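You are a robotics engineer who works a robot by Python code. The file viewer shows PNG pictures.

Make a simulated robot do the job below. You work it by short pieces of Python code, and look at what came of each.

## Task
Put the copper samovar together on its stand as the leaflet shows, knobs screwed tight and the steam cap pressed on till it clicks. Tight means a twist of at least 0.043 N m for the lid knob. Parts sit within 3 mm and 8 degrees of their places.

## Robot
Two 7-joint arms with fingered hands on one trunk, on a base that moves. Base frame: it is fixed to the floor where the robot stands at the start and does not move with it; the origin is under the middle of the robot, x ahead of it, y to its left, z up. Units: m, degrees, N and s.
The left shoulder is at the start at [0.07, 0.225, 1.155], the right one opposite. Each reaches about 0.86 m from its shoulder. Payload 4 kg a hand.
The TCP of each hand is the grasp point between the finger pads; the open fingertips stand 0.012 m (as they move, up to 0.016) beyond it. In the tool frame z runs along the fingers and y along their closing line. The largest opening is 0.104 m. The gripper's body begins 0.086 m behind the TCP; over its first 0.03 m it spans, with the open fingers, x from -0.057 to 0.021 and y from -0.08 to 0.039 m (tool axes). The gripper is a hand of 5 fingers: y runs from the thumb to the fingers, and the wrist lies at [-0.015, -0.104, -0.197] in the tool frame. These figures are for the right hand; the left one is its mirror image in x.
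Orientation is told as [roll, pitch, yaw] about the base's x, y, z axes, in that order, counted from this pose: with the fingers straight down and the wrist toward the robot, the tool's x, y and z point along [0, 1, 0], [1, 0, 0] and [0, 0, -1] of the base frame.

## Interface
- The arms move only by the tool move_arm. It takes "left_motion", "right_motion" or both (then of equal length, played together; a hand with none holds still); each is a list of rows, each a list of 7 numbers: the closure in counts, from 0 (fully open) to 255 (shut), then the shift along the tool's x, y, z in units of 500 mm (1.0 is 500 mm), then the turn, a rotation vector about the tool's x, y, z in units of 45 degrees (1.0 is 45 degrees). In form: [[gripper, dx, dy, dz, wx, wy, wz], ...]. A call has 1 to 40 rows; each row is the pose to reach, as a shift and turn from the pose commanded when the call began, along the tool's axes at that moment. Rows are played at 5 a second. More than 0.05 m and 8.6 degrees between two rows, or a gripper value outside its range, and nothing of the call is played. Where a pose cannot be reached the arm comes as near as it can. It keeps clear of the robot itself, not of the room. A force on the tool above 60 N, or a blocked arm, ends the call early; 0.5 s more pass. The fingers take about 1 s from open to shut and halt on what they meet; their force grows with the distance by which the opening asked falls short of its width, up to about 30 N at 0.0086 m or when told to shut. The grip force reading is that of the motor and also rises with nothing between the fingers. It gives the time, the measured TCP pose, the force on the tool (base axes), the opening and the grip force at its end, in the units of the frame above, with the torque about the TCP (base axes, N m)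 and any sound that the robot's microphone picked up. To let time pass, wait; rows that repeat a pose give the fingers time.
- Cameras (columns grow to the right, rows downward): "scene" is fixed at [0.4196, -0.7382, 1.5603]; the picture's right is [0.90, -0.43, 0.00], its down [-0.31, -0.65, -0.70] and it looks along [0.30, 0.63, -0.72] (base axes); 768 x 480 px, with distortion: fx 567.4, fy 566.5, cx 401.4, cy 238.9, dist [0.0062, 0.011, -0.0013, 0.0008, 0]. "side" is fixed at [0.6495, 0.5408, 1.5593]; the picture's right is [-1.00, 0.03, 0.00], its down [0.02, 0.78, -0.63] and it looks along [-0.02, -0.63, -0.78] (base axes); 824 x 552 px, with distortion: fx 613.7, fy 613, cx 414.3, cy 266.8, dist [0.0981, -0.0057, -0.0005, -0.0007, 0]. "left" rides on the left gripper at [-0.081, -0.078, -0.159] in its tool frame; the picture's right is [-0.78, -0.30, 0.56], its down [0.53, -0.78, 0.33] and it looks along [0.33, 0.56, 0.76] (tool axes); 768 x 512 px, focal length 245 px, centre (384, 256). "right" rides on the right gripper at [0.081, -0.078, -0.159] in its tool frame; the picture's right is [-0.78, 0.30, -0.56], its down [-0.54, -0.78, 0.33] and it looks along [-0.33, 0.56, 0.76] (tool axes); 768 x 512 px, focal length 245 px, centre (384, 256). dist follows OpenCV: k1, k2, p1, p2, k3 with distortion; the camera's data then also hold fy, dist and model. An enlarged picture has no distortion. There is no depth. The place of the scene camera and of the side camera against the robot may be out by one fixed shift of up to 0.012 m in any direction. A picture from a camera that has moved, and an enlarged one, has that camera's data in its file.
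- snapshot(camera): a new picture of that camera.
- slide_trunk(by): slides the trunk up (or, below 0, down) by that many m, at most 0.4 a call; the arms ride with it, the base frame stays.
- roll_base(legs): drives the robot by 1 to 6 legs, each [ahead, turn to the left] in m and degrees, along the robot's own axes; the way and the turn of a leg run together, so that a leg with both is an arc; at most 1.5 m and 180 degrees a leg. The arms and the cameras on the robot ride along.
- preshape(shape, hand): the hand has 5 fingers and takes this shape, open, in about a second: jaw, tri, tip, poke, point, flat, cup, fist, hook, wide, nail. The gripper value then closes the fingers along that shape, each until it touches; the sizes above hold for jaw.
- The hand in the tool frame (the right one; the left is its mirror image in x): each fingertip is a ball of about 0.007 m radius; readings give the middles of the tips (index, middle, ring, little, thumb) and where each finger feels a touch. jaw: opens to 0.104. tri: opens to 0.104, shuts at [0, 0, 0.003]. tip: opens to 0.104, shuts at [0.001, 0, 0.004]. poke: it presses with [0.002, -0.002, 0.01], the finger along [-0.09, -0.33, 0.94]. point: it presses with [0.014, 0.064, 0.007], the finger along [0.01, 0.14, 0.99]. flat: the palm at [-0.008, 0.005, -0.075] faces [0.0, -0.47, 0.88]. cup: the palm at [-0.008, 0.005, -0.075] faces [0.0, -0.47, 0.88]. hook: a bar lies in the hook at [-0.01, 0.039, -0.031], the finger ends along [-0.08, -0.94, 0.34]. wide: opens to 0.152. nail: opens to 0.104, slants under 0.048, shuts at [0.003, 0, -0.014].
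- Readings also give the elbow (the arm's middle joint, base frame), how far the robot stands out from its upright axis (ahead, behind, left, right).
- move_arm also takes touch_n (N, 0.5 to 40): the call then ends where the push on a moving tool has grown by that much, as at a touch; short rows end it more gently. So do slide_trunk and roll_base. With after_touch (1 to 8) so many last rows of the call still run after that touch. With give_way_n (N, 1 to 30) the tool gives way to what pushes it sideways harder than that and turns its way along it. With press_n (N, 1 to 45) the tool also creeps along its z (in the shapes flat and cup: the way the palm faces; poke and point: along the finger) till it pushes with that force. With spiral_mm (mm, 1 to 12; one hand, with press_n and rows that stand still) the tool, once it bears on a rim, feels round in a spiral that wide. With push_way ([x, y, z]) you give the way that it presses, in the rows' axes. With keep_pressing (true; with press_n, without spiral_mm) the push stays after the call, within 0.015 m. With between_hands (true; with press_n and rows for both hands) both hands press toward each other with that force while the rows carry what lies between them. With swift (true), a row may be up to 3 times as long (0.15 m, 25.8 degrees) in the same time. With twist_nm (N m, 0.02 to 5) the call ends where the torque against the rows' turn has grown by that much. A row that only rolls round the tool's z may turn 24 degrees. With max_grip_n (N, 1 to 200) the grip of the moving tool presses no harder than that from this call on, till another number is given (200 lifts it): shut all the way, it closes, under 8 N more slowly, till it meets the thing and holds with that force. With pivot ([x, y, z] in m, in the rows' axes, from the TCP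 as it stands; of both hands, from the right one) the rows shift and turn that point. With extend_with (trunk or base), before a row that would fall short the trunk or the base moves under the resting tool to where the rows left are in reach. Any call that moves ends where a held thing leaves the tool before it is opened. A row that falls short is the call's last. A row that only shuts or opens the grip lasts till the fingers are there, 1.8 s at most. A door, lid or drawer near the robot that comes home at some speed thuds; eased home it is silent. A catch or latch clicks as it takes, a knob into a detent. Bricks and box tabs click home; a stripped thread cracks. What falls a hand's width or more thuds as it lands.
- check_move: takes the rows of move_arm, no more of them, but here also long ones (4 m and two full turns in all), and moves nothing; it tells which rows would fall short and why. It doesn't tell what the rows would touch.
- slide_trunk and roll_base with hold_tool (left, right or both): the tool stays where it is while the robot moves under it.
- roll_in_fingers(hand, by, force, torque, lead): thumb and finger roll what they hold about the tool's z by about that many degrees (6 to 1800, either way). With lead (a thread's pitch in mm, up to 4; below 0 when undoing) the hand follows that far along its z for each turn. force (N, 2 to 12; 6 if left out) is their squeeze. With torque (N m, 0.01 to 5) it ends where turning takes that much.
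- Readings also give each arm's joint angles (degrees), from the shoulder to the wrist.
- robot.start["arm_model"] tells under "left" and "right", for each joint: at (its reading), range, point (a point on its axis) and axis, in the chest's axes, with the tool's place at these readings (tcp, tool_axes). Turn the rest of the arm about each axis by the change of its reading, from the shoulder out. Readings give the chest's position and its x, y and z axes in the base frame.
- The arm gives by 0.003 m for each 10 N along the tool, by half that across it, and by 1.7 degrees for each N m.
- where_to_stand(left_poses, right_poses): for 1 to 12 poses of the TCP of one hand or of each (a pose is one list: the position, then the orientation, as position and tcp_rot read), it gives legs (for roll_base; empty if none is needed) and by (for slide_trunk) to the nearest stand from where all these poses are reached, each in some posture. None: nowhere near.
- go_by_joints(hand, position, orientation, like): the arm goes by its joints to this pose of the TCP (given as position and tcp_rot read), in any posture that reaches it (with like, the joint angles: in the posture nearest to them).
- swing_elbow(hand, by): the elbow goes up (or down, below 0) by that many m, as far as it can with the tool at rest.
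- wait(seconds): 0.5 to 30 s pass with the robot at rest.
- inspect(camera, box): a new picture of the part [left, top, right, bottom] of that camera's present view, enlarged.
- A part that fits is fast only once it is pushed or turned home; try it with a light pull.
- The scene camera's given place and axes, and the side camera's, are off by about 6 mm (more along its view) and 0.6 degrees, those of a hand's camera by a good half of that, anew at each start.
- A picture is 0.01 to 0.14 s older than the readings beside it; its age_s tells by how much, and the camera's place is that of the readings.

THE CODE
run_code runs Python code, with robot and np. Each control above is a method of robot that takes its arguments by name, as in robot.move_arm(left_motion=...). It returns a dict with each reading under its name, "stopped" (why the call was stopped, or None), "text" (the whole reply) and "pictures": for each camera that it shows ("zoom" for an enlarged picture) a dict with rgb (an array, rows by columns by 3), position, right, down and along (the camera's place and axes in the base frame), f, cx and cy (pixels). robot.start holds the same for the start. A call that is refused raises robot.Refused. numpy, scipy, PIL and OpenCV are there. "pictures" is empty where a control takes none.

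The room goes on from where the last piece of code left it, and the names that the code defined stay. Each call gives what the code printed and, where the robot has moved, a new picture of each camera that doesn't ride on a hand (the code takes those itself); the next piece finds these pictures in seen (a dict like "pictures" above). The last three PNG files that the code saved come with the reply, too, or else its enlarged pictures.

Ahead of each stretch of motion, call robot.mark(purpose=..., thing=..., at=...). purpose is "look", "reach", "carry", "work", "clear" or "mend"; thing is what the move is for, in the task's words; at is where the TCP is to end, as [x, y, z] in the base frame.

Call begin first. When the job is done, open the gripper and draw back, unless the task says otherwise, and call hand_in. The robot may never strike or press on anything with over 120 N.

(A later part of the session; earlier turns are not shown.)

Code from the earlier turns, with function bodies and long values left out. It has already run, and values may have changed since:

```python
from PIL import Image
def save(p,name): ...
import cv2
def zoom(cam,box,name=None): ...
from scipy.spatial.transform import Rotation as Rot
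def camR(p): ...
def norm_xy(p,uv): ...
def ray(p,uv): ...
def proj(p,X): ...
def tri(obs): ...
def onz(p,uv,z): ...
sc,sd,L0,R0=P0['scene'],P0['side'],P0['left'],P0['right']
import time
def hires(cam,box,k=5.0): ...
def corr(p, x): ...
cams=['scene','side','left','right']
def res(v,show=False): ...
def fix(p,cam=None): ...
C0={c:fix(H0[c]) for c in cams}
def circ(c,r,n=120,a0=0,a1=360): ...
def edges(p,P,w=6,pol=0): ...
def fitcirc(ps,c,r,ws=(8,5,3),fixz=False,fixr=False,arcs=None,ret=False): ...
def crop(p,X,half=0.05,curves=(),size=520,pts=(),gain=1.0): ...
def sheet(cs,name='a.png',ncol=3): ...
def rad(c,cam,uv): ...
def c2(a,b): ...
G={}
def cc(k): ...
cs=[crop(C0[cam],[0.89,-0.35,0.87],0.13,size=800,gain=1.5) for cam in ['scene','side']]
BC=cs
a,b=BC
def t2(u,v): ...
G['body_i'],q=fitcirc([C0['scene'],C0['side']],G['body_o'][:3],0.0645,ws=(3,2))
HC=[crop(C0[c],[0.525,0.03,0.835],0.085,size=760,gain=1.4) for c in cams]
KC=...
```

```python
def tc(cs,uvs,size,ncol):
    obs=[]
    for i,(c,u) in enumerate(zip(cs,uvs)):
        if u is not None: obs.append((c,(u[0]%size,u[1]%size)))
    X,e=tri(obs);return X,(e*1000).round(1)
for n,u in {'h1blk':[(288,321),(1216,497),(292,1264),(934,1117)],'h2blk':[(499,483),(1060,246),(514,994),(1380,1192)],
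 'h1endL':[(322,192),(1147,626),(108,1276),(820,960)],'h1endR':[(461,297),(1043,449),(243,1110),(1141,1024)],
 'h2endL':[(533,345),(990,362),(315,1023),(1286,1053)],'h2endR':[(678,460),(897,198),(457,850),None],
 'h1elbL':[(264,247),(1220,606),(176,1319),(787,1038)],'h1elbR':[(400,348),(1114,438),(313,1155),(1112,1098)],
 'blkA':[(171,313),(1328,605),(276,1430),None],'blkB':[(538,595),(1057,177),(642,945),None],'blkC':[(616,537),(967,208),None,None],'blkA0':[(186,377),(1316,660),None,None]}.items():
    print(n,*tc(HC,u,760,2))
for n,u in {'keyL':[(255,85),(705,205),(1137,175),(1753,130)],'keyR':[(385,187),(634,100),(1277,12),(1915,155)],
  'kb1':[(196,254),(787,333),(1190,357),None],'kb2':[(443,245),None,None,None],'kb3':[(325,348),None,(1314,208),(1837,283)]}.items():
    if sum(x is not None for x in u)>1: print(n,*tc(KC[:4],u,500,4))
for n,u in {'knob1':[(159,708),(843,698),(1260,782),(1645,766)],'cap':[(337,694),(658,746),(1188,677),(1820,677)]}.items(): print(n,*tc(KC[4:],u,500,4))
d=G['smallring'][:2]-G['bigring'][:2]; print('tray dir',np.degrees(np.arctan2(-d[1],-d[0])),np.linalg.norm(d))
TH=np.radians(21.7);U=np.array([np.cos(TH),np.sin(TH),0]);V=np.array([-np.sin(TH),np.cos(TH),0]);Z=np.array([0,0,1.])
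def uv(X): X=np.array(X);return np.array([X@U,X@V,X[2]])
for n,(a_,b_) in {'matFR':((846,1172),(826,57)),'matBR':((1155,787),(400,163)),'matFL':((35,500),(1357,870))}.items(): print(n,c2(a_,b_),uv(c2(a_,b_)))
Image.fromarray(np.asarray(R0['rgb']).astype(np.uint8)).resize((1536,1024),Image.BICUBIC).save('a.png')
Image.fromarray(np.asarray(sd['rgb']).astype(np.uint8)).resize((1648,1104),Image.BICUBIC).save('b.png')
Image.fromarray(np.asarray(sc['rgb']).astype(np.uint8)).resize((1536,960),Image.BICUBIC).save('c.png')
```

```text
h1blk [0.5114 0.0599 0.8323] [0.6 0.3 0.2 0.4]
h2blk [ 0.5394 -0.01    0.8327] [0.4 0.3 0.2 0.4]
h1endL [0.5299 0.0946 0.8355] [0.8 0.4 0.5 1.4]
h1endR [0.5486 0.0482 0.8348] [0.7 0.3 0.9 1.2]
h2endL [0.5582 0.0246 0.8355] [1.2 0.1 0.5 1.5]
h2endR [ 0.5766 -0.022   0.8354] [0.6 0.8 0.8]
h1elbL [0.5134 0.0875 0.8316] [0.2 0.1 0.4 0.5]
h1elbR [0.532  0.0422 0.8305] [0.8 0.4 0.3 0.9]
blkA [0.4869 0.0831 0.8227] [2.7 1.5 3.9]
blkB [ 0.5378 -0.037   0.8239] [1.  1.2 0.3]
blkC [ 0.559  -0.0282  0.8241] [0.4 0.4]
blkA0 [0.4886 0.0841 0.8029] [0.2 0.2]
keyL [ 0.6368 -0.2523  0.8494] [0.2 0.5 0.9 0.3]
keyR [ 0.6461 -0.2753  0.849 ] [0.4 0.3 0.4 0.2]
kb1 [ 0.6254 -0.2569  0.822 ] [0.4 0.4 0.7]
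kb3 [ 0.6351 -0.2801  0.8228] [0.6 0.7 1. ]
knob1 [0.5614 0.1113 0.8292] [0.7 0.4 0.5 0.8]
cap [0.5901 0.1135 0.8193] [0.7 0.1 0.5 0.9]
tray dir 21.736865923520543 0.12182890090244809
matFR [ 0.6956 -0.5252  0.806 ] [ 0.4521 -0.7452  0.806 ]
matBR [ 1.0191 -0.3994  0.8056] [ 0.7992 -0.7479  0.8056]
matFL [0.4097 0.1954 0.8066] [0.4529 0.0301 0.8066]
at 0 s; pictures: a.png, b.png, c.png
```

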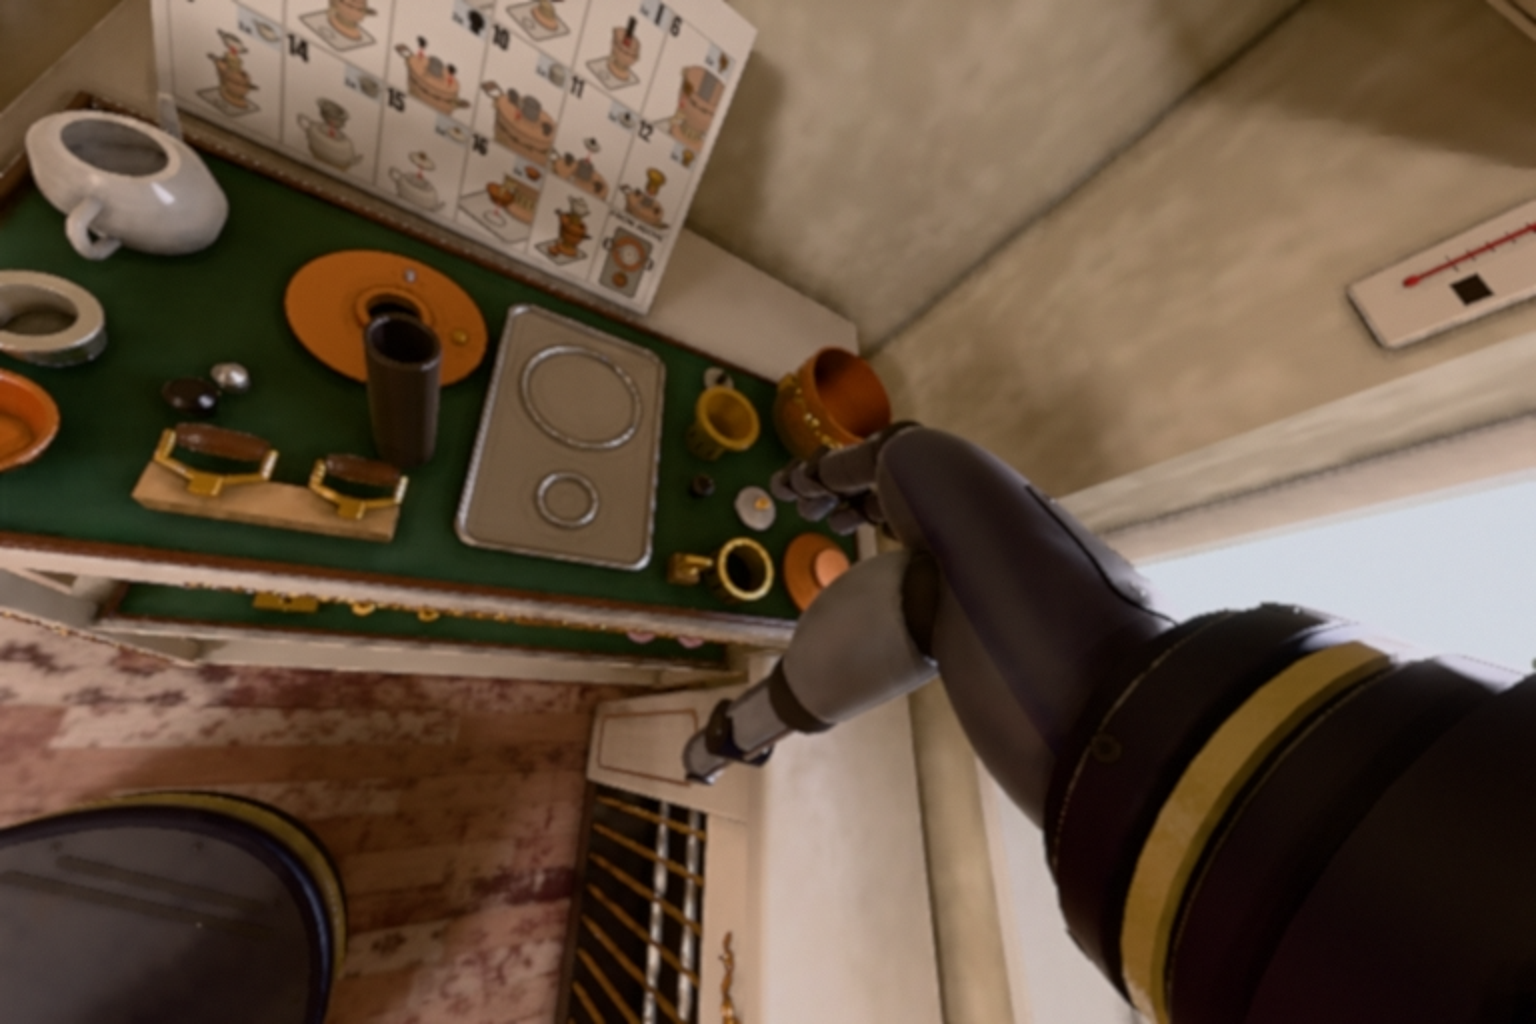

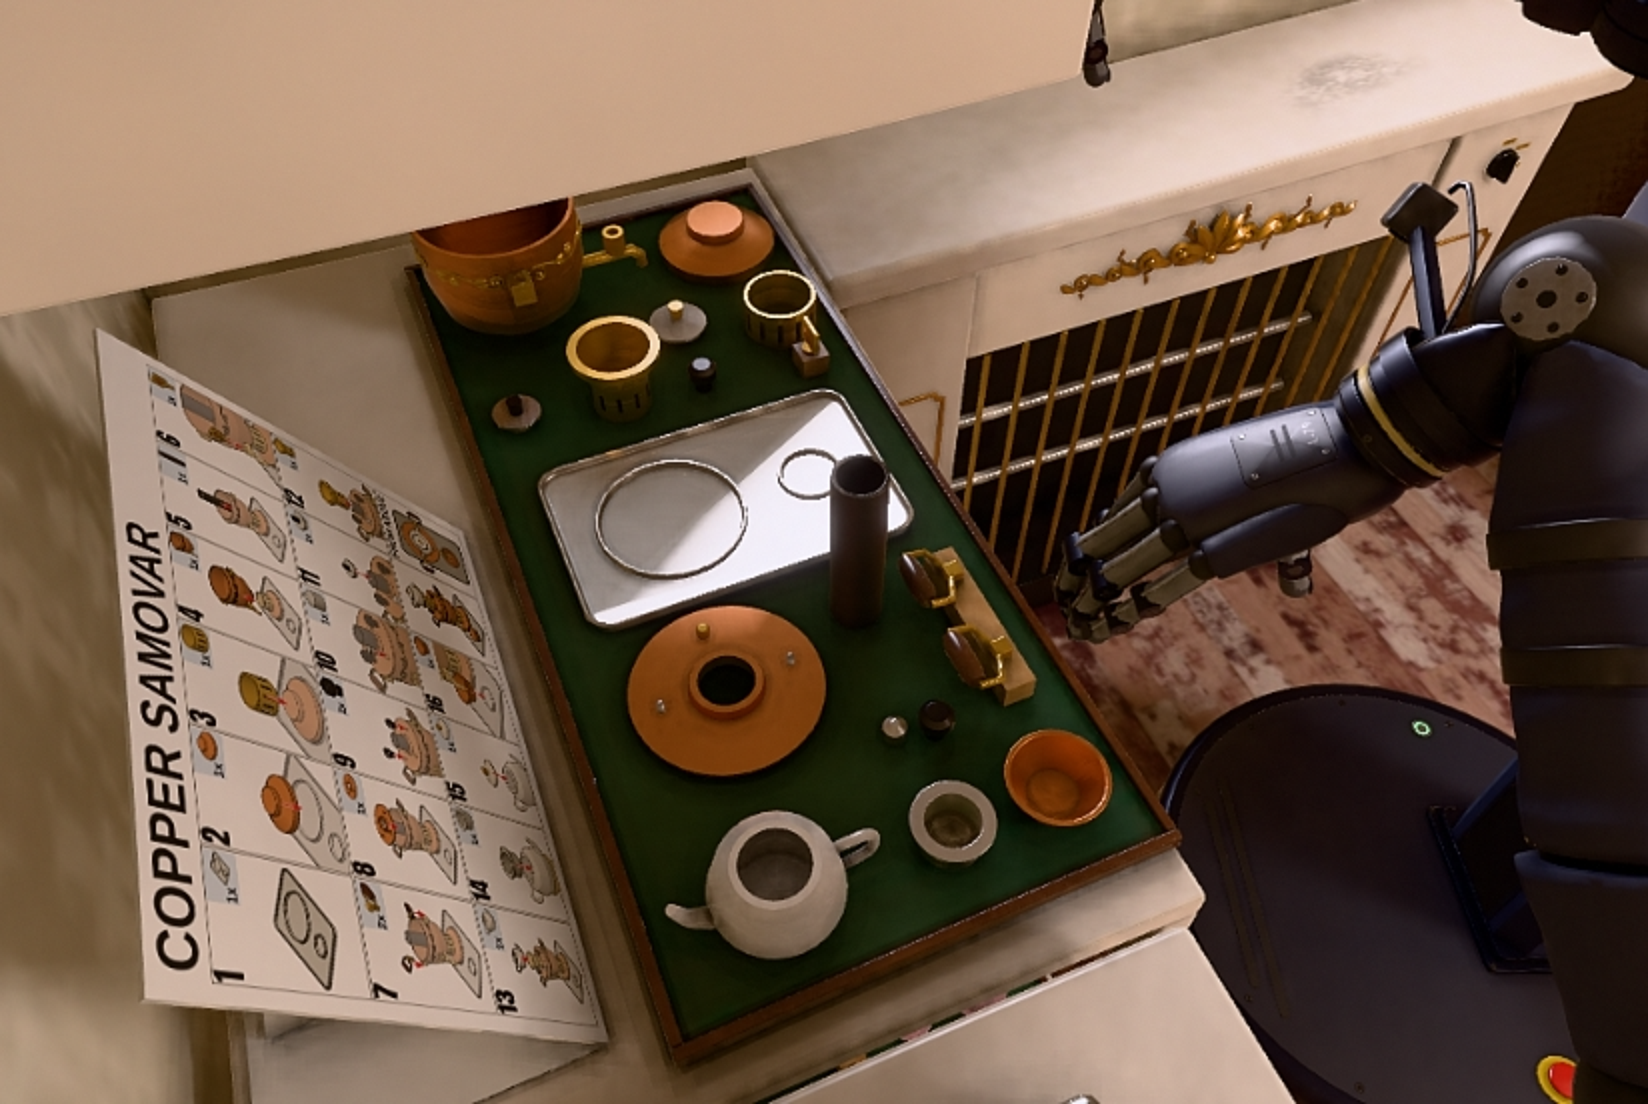

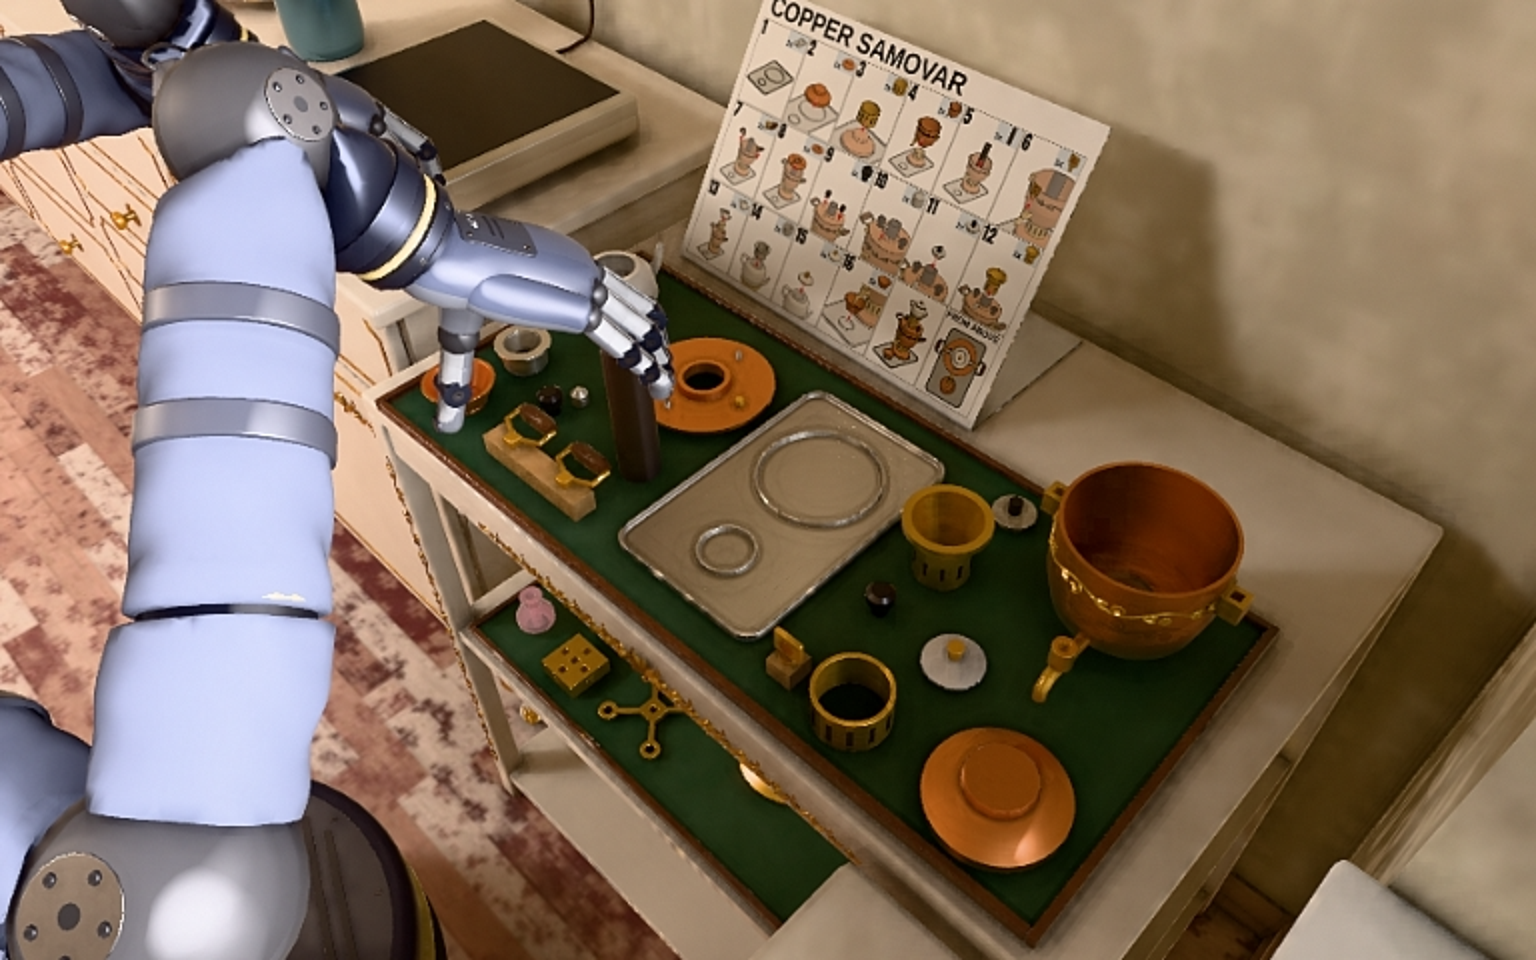

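```python
scf,sdf,R0f,L0f=fix(sc,'scene'),fix(sd,'side'),fix(R0,'right'),fix(L0,'left')
h=lambda u:np.array(u)/2
print('rad floor',uv(onz(R0f,h((588,778)),0)),uv(onz(R0f,h((555,1020)),0)))
X,e=tri([(sdf,h((967,358))),(R0f,h((706,815)))]);print('grill',uv(X),e)
for z in(0.75,0.78,0.8,0.85):
    print(z,'side edge',uv(onz(sdf,h((835,280)),z)),uv(onz(sdf,h((1630,70)),z)),'scene',uv(onz(scf,h((845,865)),z)),uv(onz(scf,h((740,955)),z)),'back',uv(onz(sdf,h((1110,55)),z)),uv(onz(R0f,h((915,750)),z)))
for z in(1.3,1.35,1.4,1.45,1.5):
    print(z,'cab',uv(onz(sdf,h((1082,77)),z)),uv(onz(sdf,h((0,315)),z)))
print('cart BR',uv(onz(scf,h((1445,528)),0.797)),'cart FL',uv(onz(sdf,h((1203,900)),0.797)))
for u_ in [(870,355),(1300,10),(1060,500),(1536,315),(1490,0)]:
    o,d=ray(R0f,h(u_));print(u_,uv(o),uv(d), [uv(o+d*(vv-o@V)/(d@V)) for vv in(-0.88,-0.92)])
print('leaflet',[uv(x) for x in [[ 1.0625,-0.0283,1.06],[0.9245,-0.0815,0.798],[0.9141,0.3665,1.0589],[0.7754,0.3117,0.7972]]])
for k,v in G.items(): print(k,uv(v[:3]),v[3].round(4))
print('base front',onz(sdf,h((1165,800)),0.3),onz(R0f,h((345,900)),0.3),onz(R0f,h((170,795)),0.3))
```

```text
rad floor [ 0.2345 -0.6395  0.    ] [-0.1782 -0.6312  0.    ]
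grill [ 0.2315 -0.6467  0.5722] [0.0014 0.0014]
0.75 side edge [ 0.4057 -0.6399  0.75  ] [-0.5769 -0.6038  0.75  ] scene [ 0.4274 -0.6063  0.75  ] [ 0.3271 -0.5959  0.75  ] back [-0.0666 -0.8889  0.75  ] [ 0.3096 -0.8825  0.75  ]
0.78 side edge [ 0.4204 -0.6066  0.78  ] [-0.526  -0.5717  0.78  ] scene [ 0.4161 -0.6149  0.78  ] [ 0.3195 -0.6048  0.78  ] back [-0.0345 -0.8464  0.78  ] [ 0.3119 -0.8481  0.78  ]
0.8 side edge [ 0.4302 -0.5843  0.8   ] [-0.4921 -0.5504  0.8   ] scene [ 0.4086 -0.6206  0.8   ] [ 0.3145 -0.6108  0.8   ] back [-0.0131 -0.818   0.8   ] [ 0.3134 -0.8252  0.8   ]
0.85 side edge [ 0.4547 -0.5287  0.85  ] [-0.4073 -0.4969  0.85  ] scene [ 0.3898 -0.6349  0.85  ] [ 0.3019 -0.6257  0.85  ] back [ 0.0404 -0.7471  0.85  ] [ 0.3172 -0.7679  0.85  ]
1.3 cab [ 0.5396 -0.1     1.3   ] [ 0.9205 -0.1092  1.3   ]
1.35 cab [ 0.5897 -0.0307  1.35  ] [ 0.8988 -0.0383  1.35  ]
1.4 cab [0.6399 0.0385 1.4   ] [0.8772 0.0327 1.4   ]
1.45 cab [0.69   0.1077 1.45  ] [0.8555 0.1037 1.45  ]
1.5 cab [0.7402 0.1769 1.5   ] [0.8339 0.1747 1.5   ]
cart BR [ 1.0146 -0.8044  0.797 ] cart FL [0.4575 0.0697 0.797 ]
(870, 355) [ 0.3496 -0.2791  1.2767] [ 0.64   -0.5794 -0.5047] [array([ 1.0133, -0.88  ,  0.7534]), array([ 1.0575, -0.92  ,  0.7185])]
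(1300, 10) [ 0.3496 -0.2791  1.2767] [ 0.7368 -0.6686  0.1008] [array([ 1.0118, -0.88  ,  1.3674]), array([ 1.0559, -0.92  ,  1.3734])]
(1060, 500) [ 0.3496 -0.2791  1.2767] [ 0.3512 -0.8631 -0.363 ] [array([ 0.5942, -0.88  ,  1.024 ]), array([ 0.6104, -0.92  ,  1.0072])]
(1536, 315) [ 0.3496 -0.2791  1.2767] [ 0.3924 -0.9109  0.1276] [array([ 0.6085, -0.88  ,  1.3609]), array([ 0.6257, -0.92  ,  1.3665])]
(1490, 0) [ 0.3496 -0.2791  1.2767] [ 0.6483 -0.7358  0.1955] [array([ 0.8791, -0.88  ,  1.4364]), array([ 0.9143, -0.92  ,  1.447 ])]
leaflet [array([ 0.9767, -0.4192,  1.06  ]), array([ 0.8288, -0.4176,  0.798 ]), array([0.9848, 0.0025, 1.0589]), array([0.8357, 0.0029, 0.7972])]
bigring [ 0.6718 -0.3587  0.8074] 0.0615
smallring [ 0.55   -0.3588  0.8103] 0.0257
foot_top [ 0.5185 -0.6693  0.8384] 0.0264
foot_rim [ 0.5185 -0.6693  0.8142] 0.0551
neck_o [ 0.5023 -0.5444  0.8385] 0.0325
neck_i [ 0.5023 -0.5444  0.8386] 0.0285
crown_o [ 0.6663 -0.5045  0.8663] 0.0381
crown_i [ 0.6663 -0.5045  0.8663] 0.0305
lid_o [ 0.686  -0.19    0.8135] 0.0703
lid_hole [ 0.6861 -0.1898  0.8217] 0.0208
lid_col [ 0.6861 -0.1898  0.8217] 0.0261
chim_o [ 0.5696 -0.2243  0.9527] 0.02
chim_i [ 0.5698 -0.2248  0.9525] 0.0163
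str_o [ 0.5899 -0.0271  0.8316] 0.0281
str_i [ 0.5895 -0.0275  0.8306] 0.0189
bowl_o [ 0.512  -0.0283  0.8311] 0.035
tplid_o [ 0.591  -0.5748  0.8113] 0.026
damp_o [ 0.7546 -0.5171  0.813 ] 0.02
pot_i [ 0.7107 -0.0304  0.8657] 0.0229
pot_o [ 0.7117 -0.0317  0.8671] 0.0296
body_o [ 0.7198 -0.6472  0.9223] 0.0681
body_i [ 0.7197 -0.6472  0.9224] 0.0645
base front [ 0.253  -0.0825  0.3   ] [ 0.2219 -0.1868  0.3   ] [0.2739 0.0522 0.3   ]
at 0 s; pictures: none, as the robot has not moved
```

```python
AM=robot.start['arm_model']
RD=np.array([[0,1,0],[1,0,0],[0,0,-1.]]).T   # columns = tool axes for orientation 0
def R_of(rpy): return Rot.from_euler('xyz',rpy,degrees=True).as_matrix()@RD
def rpy_of(R): return Rot.from_matrix(R@RD.T).as_euler('xyz',degrees=True)
def W(u,v,z): return u*U+v*V+z*Z
THD=np.degrees(TH)
def rv(axis,deg): return Rot.from_rotvec(np.array(axis,float)*np.radians(deg)).as_matrix()
def Rpsi(psi): return R_of([0,0,THD+psi])
def fk(side,q):
    m=AM[side];R=np.eye(3);t=np.zeros(3);pts=[];axs=[]
    for a,p_,q0,qi in zip(m['axis'],m['point'],m['at'],q):
        a=np.array(a);a=a/np.linalg.norm(a);p_=np.array(p_)
        pts.append(R@p_+t);axs.append(R@a)
        th=np.radians(qi-q0);K=np.array([[0,-a[2],a[1]],[a[2],0,-a[0]],[-a[1],a[0],0]]);Ri=np.eye(3)+np.sin(th)*K+(1-np.cos(th))*K@K
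        t=R@(p_-Ri@p_)+t;R=R@Ri
    return R@np.array(m['tcp'])+t,R@np.array(m['tool_axes']).T,np.array(pts),np.array(axs)
def ik(side,p,R,q0,it=60,null=0.0):
    q=np.array(q0,float);rg=np.array(AM[side]['range'])
    for i in range(it):
        pp,RR,pts,ax=fk(side,q)
        e=np.r_[p-pp,0.3*Rot.from_matrix(R@RR.T).as_rotvec()]
        if np.linalg.norm(e)<2e-4: break
        J=np.r_[np.cross(ax,pp-pts).T,0.3*ax.T]
        dq=J.T@np.linalg.solve(J@J.T+1e-4*np.eye(6),e)
        dq=np.degrees(dq); dq*=min(1,20/np.abs(dq).max())
        q=q+dq
    return q,np.linalg.norm(e)
def margin(side,q):
    rg=np.array(AM[side]['range']);return np.minimum(q-rg[:,0],rg[:,1]-q)
def family(side,p,R,q0=None):
    q,e=ik(side,p,R,AM[side]['at'] if q0 is None else q0)
    if e>1e-3: return []
    out=[q]
    for sg in(1,-1):
        qq=q.copy();prev=None
        for k in range(14):
            pp,RR,pts,ax=fk(side,qq);J=np.r_[np.cross(ax,pp-pts).T,ax.T]
            n=np.linalg.svd(J)[2][-1]
            n=n*(sg*np.sign(n[np.abs(n).argmax()]) if prev is None else np.sign(n@prev));prev=n
            qq,e=ik(side,p,R,qq+n*14,it=8)
            if e>1e-3 or margin(side,qq).min()<-40:break
            out.append(qq.copy())
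    return out
def best(side,P,R,base,dz):
    Rb=rv(Z,base[2]);c=np.array([base[0],base[1],1.155+dz])
    F=family(side,Rb.T@(P-c),Rb.T@R)
    if not F: return -99,None,None
    m=[margin(side,q).min() for q in F];i=int(np.argmax(m))
    return m[i],F[i],c+Rb@fk(side,F[i])[2][3]
poses=[('right','foot',(0.5185,-0.669,0.835),0),('right','body',(0.72,-0.647,0.9),0),('right','body up',(0.72,-0.647,1.02),0),('right','ring',(0.672,-0.359,0.84),0),
('right','hpick',(0.53,-0.21,0.835),90),('right','hplace',(0.672,-0.46,0.98),0),('right','knob',(0.672,-0.408,1.0),0),('right','damp',(0.755,-0.517,0.82),10),('right','top',(0.672,-0.359,1.16),20),('right','key',(0.5,-0.48,0.84),45),
('left','chim',(0.57,-0.224,0.94),-30),('left','chimup',(0.672,-0.359,1.14),-30),('left','hpick',(0.53,-0.135,0.835),-90),('left','hplace',(0.672,-0.26,0.98),0),('left','lid',(0.686,-0.19,0.815),30),('left','lidpl',(0.672,-0.359,0.985),-60),
('left','knob',(0.672,-0.31,1.0),0),('left','pot',(0.711,-0.03,0.83),45),('left','potpl',(0.672,-0.359,1.09),-45),('left','str',(0.672,-0.359,1.15),-45),('left','bowl',(0.512,-0.028,0.82),-30)]
t0=time.time()
for (bu,bv,hd,dz) in [(0.1,-0.2,21.7,0.1),(0.12,-0.26,21.7,0.15),(0.12,-0.15,5,0.12)]:
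    b=W(bu,bv,0);print('stand',bu,bv,hd,dz)
    for s,n,p_,psi in poses:
        m,q,el=best(s,W(*p_),Rpsi(psi),(b[0],b[1],hd),dz)
        print('  ',s,n,round(m),None if q is None else (q.round(0),uv(el).round(2)))
print(time.time()-t0)
```

```text
stand 0.1 -0.2 21.7 0.1
   right foot 39 (array([-27.,  59.,  10., 105.,  51., -43.,  11.]), array([ 0.11, -0.71,  1.1 ]))
   right body 68 (array([ 61.,  63., -75.,  76.,  68., -40.,  20.]), array([ 0.32, -0.71,  1.18]))
   right body up 61 (array([ 78.,  68., -80.,  83.,  74., -53.,  19.]), array([ 0.31, -0.72,  1.23]))
   right ring 48 (array([ 51.,  39., -76.,  96.,  25., -64.,  66.]), array([ 0.38, -0.62,  1.09]))
   right hpick 46 (array([ 60.,  33., -91.,  98.,  81., -43., -31.]), array([ 0.42, -0.59,  1.11]))
   right hplace 36 (array([ 60.,  57., -65., 108.,  46., -69.,  52.]), array([ 0.34, -0.69,  1.16]))
   right knob 34 (array([ 63.,  50., -67., 110.,  44., -77.,  57.]), array([ 0.38, -0.67,  1.16]))
   right damp 66 (array([ 59.,  45., -81.,  68.,  61., -34.,  23.]), array([ 0.38, -0.65,  1.13]))
   right top 39 (array([ 117.,   47., -107.,  105.,   85.,  -59.,   42.]), array([ 0.39, -0.65,  1.36]))
   right key 28 (array([ 37.,  77., -75., 116.,  63., -26.,  -1.]), array([ 0.23, -0.74,  1.19]))
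   left chim 31 (array([ 52.,  23., -71., 113.,  30., -80.,  49.]), array([0.42, 0.14, 1.07]))
   left chimup 22 (array([104.,  -1., -94.,  75.,  76., -65.,  51.]), array([0.49, 0.  , 1.33]))
   left hpick 43 (array([ 45.,  39., -70., 101.,  78., -55., -41.]), array([0.36, 0.22, 1.07]))
   left hplace 32 (array([ 82.,   9., -94.,  88.,  45., -80.,  85.]), array([0.5 , 0.06, 1.21]))
   left lid 29 (array([ 60.,   6., -90.,  70.,  25., -84., 103.]), array([0.45, 0.04, 1.09]))
   left lidpl 25 (array([ 79.,   2., -86.,  69.,  73., -52.,   9.]), array([0.49, 0.02, 1.19]))
   left knob 23 (array([ 79.,   0., -86.,  81.,  42., -85.,  81.]), array([0.49, 0.01, 1.19]))
   left pot 37 (array([  76.,   22., -110.,   78.,   45.,  -77.,  118.]), array([0.47, 0.13, 1.17]))
   left potpl 25 (array([ 93.,   2., -88.,  75.,  73., -60.,  33.]), array([0.5 , 0.02, 1.27]))
   left str 24 (array([103.,   1., -92.,  73.,  85., -59.,  31.]), array([0.49, 0.01, 1.33]))
   left bowl 23 (array([ 25.,  57., -63., 121.,  24., -50.,  39.]), array([0.26, 0.29, 1.08]))
stand 0.12 -0.26 21.7 0.15
   right foot 35 (array([-24.,  41.,   9., 109.,  36., -49.,   8.]), array([ 0.11, -0.7 ,  1.07]))
   right body 61 (array([ 56.,  60., -79.,  83.,  52., -38.,  38.]), array([ 0.34, -0.76,  1.21]))
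   right body up 51 (array([ 81.,  67., -94.,  93.,  64., -47.,  37.]), array([ 0.34, -0.78,  1.28]))
   right ring 53 (array([ 55.,  30., -90.,  91.,  20., -62.,  81.]), array([ 0.43, -0.64,  1.14]))
   right hpick 46 (array([ 53.,  23., -90.,  90.,  71., -42., -26.]), array([ 0.44, -0.59,  1.12]))
   right hplace 34 (array([ 56.,  50., -71., 110.,  35., -71.,  62.]), array([ 0.38, -0.72,  1.18]))
   right knob 33 (array([ 60.,  42., -73., 111.,  35., -78.,  66.]), array([ 0.42, -0.69,  1.18]))
   right damp 62 (array([ 55.,  40., -85.,  69.,  45., -32.,  39.]), array([ 0.41, -0.68,  1.16]))
   right top 34 (array([ 114.,   39., -110.,  110.,   75.,  -56.,   58.]), array([ 0.44, -0.68,  1.41]))
   right key 28 (array([-15.,  18.,   2., 116.,  42., -72., -41.]), array([ 0.13, -0.59,  1.  ]))
   left chim 26 (array([ 42.,  34., -70., 118.,  26., -73.,  46.]), array([0.39, 0.13, 1.1 ]))
   left chimup 34 (array([ 92.,  11., -87.,  91.,  63., -70.,  55.]), array([0.52, 0.01, 1.32]))
   left hpick 45 (array([ 39.,  46., -71.,  99.,  83., -49., -53.]), array([0.35, 0.19, 1.12]))
   left hplace 41 (array([  82.,   18., -103.,   98.,   42.,  -74.,   93.]), array([0.51, 0.05, 1.26]))
   left lid 38 (array([ 59.,  15., -99.,  75.,  26., -77., 110.]), array([0.47, 0.03, 1.14]))
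   left lidpl 36 (array([ 73.,  13., -88.,  81.,  67., -49.,  11.]), array([0.5 , 0.02, 1.21]))
   left knob 34 (array([ 79.,  11., -96.,  93.,  41., -80.,  89.]), array([0.51, 0.01, 1.24]))
   left pot 41 (array([  64.,   31., -101.,   79.,   33.,  -74.,  114.]), array([0.45, 0.12, 1.17]))
   left potpl 36 (array([ 87.,  13., -90.,  89.,  66., -59.,  37.]), array([0.52, 0.02, 1.29]))
   left str 36 (array([ 99.,  13., -94.,  89.,  77., -57.,  37.]), array([0.51, 0.02, 1.35]))
   left bowl 30 (array([ 17.,  63., -63., 114.,  21., -35.,  38.]), array([0.25, 0.25, 1.15]))
stand 0.12 -0.15 5 0.12
   right foot 55 (array([ 52.,  68., -84.,  89.,  63., -25.,  18.]), array([ 0.15, -0.7 ,  1.19]))
   right body 50 (array([ 51.,  28., -35.,  52.,  51., -56., -13.]), array([ 0.31, -0.59,  1.1 ]))
   right body up 60 (array([ 75.,  42., -72.,  62.,  75., -54.,   3.]), array([ 0.3 , -0.65,  1.21]))
   right ring 47 (array([ 60.,  24., -89.,  83.,  31., -53.,  60.]), array([ 0.35, -0.57,  1.12]))
   right hpick 42 (array([ 61.,  19., -94.,  87.,  90., -47., -48.]), array([ 0.36, -0.55,  1.12]))
   right hplace 50 (array([ 63.,  38., -69.,  94.,  47., -65.,  39.]), array([ 0.3 , -0.64,  1.16]))
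   right knob 47 (array([  87.,   34., -100.,   97.,   54.,  -56.,   59.]), array([ 0.34, -0.63,  1.26]))
   right damp 39 (array([  69.,   20., -103.,   41.,   97.,  -26.,   -8.]), array([ 0.38, -0.56,  1.16]))
   right top 50 (array([101.,  32., -90.,  94.,  82., -62.,  30.]), array([ 0.35, -0.62,  1.33]))
   right key 42 (array([ 61.,  60., -96., 102.,  83., -28., -25.]), array([ 0.2 , -0.69,  1.18]))
   left chim 21 (array([ 45.,  33., -69., 123.,  22., -86.,  62.]), array([0.5 , 0.15, 1.08]))
   left chimup 38 (array([101.,  15., -93.,  90.,  67., -73.,  66.]), array([0.58, 0.02, 1.33]))
   left hpick 31 (array([ 35.,  54., -69., 113.,  66., -43., -24.]), array([0.44, 0.25, 1.11]))
   left hplace 35 (array([  91.,   21., -108.,  101.,   50.,  -80.,  106.]), array([0.58, 0.05, 1.27]))
   left lid 32 (array([  71.,   18., -112.,   83.,   42.,  -83.,  129.]), array([0.56, 0.04, 1.17]))
   left lidpl 42 (array([ 80.,  19., -93.,  85.,  63., -50.,  31.]), array([0.58, 0.04, 1.22]))
   left knob 35 (array([  93.,   12., -108.,   93.,   55.,  -80.,  105.]), array([0.58, 0.  , 1.29]))
   left pot 31 (array([  76.,   39., -116.,   93.,   44.,  -81.,  135.]), array([0.55, 0.15, 1.2 ]))
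   left potpl 41 (array([ 89.,  18., -87.,  90.,  62., -67.,  49.]), array([0.58, 0.03, 1.27]))
   left str 41 (array([101.,  18., -92.,  89.,  73., -65.,  48.]), array([0.58, 0.03, 1.33]))
   left bowl 15 (array([ 27.,  69., -82., 129.,  -2., -52.,  78.]), array([0.4 , 0.31, 1.15]))
3.807297945022583
at 0 s; pictures: none, as the robot has not moved
```

```python
LOG=[]
st=dict(robot.start)
def show(r,sides=('left','right')):
    print('t',r.get('t'),'stopped:',r.get('stopped'))
    for s in sides:
        if s+'_position' in r:
            print(' ',s,'uv',uv(r[s+'_position']).round(4),'rot',r[s+'_tcp_rot'],'F',r[s+'_force'],'T',r[s+'_torque'],'open',r[s+'_opening'],'gf',r[s+'_gripper_force'],'q',r.get(s+'_joint angles'),'elb',uv(r[s+'_elbow']).round(2))
def upd(r):
    st.update({k:v for k,v in r.items() if k!='pictures'});LOG.append({k:v for k,v in r.items() if k!='pictures'});return r
robot.mark(purpose='reach',thing='foot',at=[0.729,-0.430,0.835])
r=upd(robot.slide_trunk(by=0.15,hold_tool='both'));print(r['text'])
b=W(0.10,-0.22,0);ang=np.degrees(np.arctan2(b[1],b[0]));print(b,ang)
if not r['stopped']:
    r=upd(robot.roll_base(legs=[[0,float(ang)],[float(np.linalg.norm(b)),0],[0,float(19-ang)]]));print(r['text'])
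```

```text
t: 2.7
left_position: [0.4477, 0.1544, 1.0355]
left_tcp_rot: [0.1, 0.1, -0.1]
left_force: [0.1, 0.6, -0.4]
left_torque: [0.01, 0.0, 0.02]
left_opening: 0.1035
left_gripper_force: 0.1
left_shape: jaw
left_fingertips: [[-0.0058, 0.0578, 0.0031], [0.0114, 0.0584, 0.0038], [0.0288, 0.0598, -0.0005], [0.0429, 0.0571, -0.0187], [0.0003, -0.0594, 0.0023]]
left_joint angles: [46.4, 46.2, -57.5, 134.0, 31.6, -96.1, 67.9]
left_elbow: [0.2549, 0.4524, 1.1432]
right_position: [0.5105, -0.2115, 1.1156]
right_tcp_rot: [0.0, -0.1, -0.1]
right_force: [0.0, -0.1, -0.1]
right_torque: [-0.01, 0.04, 0.0]
right_opening: 0.1036
right_gripper_force: 0.1
right_shape: jaw
right_fingertips: [[0.006, 0.0581, 0.0028], [-0.0112, 0.0588, 0.0033], [-0.0282, 0.0591, -0.0008], [-0.0431, 0.0572, -0.0193], [0.0, -0.0589, 0.0018]]
right_joint angles: [69.0, 56.3, -63.0, 124.3, 52.6, -86.9, 61.5]
right_elbow: [0.2577, -0.4924, 1.2401]
trunk travel left (down, up): [-0.8, 0.14]
robot x, y, heading: [0.0011, -0.0027, -0.1]
stands out: [0.585, 0.27, 0.527, 0.563]
chest position: [-0.0011, -0.0001, 1.3011]
chest axes: [[1.0, 0.0, -0.0002], [0.0, 1.0, 0.0], [0.0002, 0.0, 1.0]]
[ 0.1743 -0.1674  0.    ] -43.856045219583464
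t: 9.4
left_position: [0.5475, 0.1208, 1.0377]
left_tcp_rot: [0.0, -0.1, 18.8]
left_force: [0.2, -0.7, 0.3]
left_torque: [-0.02, 0.0, 0.03]
left_opening: 0.1035
left_gripper_force: 0.1
left_shape: jaw
left_fingertips: [[-0.0058, 0.0578, 0.0031], [0.0114, 0.0584, 0.0038], [0.0288, 0.0598, -0.0005], [0.0429, 0.0571, -0.0187], [0.0003, -0.0594, 0.0023]]
left_joint angles: [46.5, 46.2, -57.3, 134.1, 31.8, -96.3, 67.9]
left_elbow: [0.2661, 0.3416, 1.1439]
right_position: [0.7243, -0.2046, 1.115]
right_tcp_rot: [0.0, 0.0, 18.8]
right_force: [0.3, -0.2, -0.2]
right_torque: [0.01, 0.01, 0.0]
right_opening: 0.1036
right_gripper_force: 0.1
right_shape: jaw
right_fingertips: [[0.006, 0.0581, 0.0028], [-0.0112, 0.0588, 0.0033], [-0.0282, 0.0591, -0.0008], [-0.0431, 0.0572, -0.0193], [0.0, -0.0589, 0.0018]]
right_joint angles: [69.0, 56.3, -62.9, 124.3, 52.6, -87.0, 61.5]
right_elbow: [0.5756, -0.5441, 1.2426]
trunk travel left (down, up): [-0.797, 0.143]
robot x, y, heading: [0.1726, -0.1672, 18.6]
stands out: [0.585, 0.27, 0.527, 0.563]
chest position: [0.174, -0.1672, 1.302]
chest axes: [[0.9465, 0.3226, -0.0001], [-0.3226, 0.9465, 0.0004], [0.0003, -0.0004, 1.0]]
at 9 s; pictures: scene, side
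```

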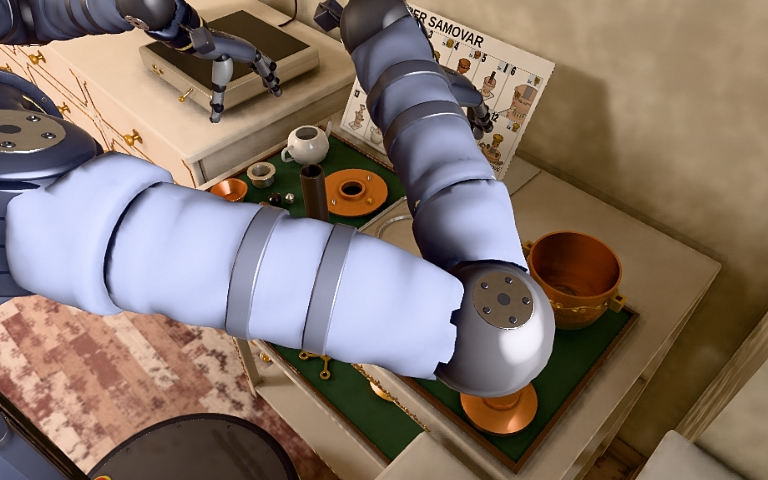

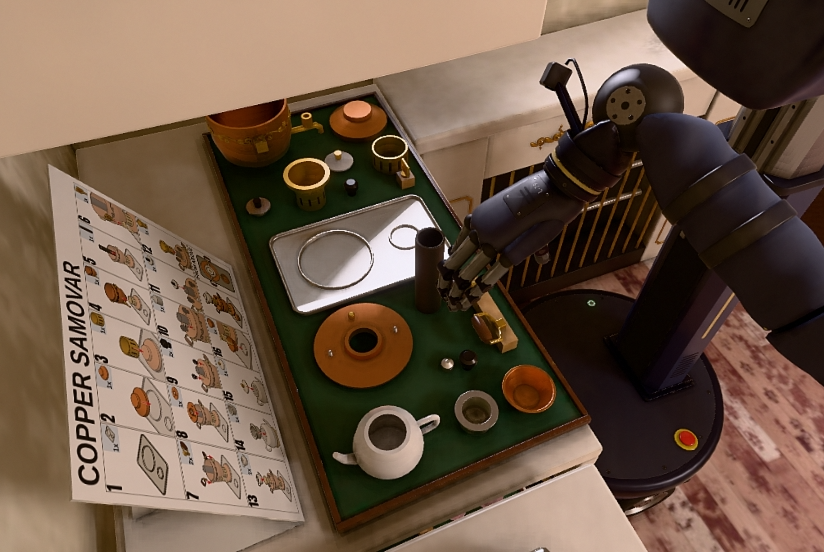

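```python
H1={'left':hires('left',[200,0,768,460],3),'right':hires('right',[0,60,560,512],3)}
for c in H1: H1[c]['st']=dict(st)
def overlay(p,curves,name,scale=None,gain=1.0):
    im=np.asarray(p['rgb']).astype(np.uint8).copy()
    if gain!=1: im=(255*(im/255.)**(1/gain)).astype(np.uint8)
    R=camR(p)
    for P in curves:
        if ((P-p['position'])@R[2]).min()<0.02: continue
        for a in proj(p,P):
            if np.abs(a).max()<1e4: cv2.circle(im,(int(round(a[0]*16)),int(round(a[1]*16))),14,(0,255,255),-1,cv2.LINE_AA,4)
    if scale: im=cv2.resize(im,None,fx=scale,fy=scale,interpolation=cv2.INTER_AREA)
    Image.fromarray(im).save(name)
overlay(fix(H1['left']),[circ(v[:3],v[3],40) for v in G.values()],'a.png',0.9)
overlay(fix(H1['right']),[circ(v[:3],v[3],40) for v in G.values()],'b.png',0.9)
```

```text
at 9 s; pictures: a.png, b.png
```

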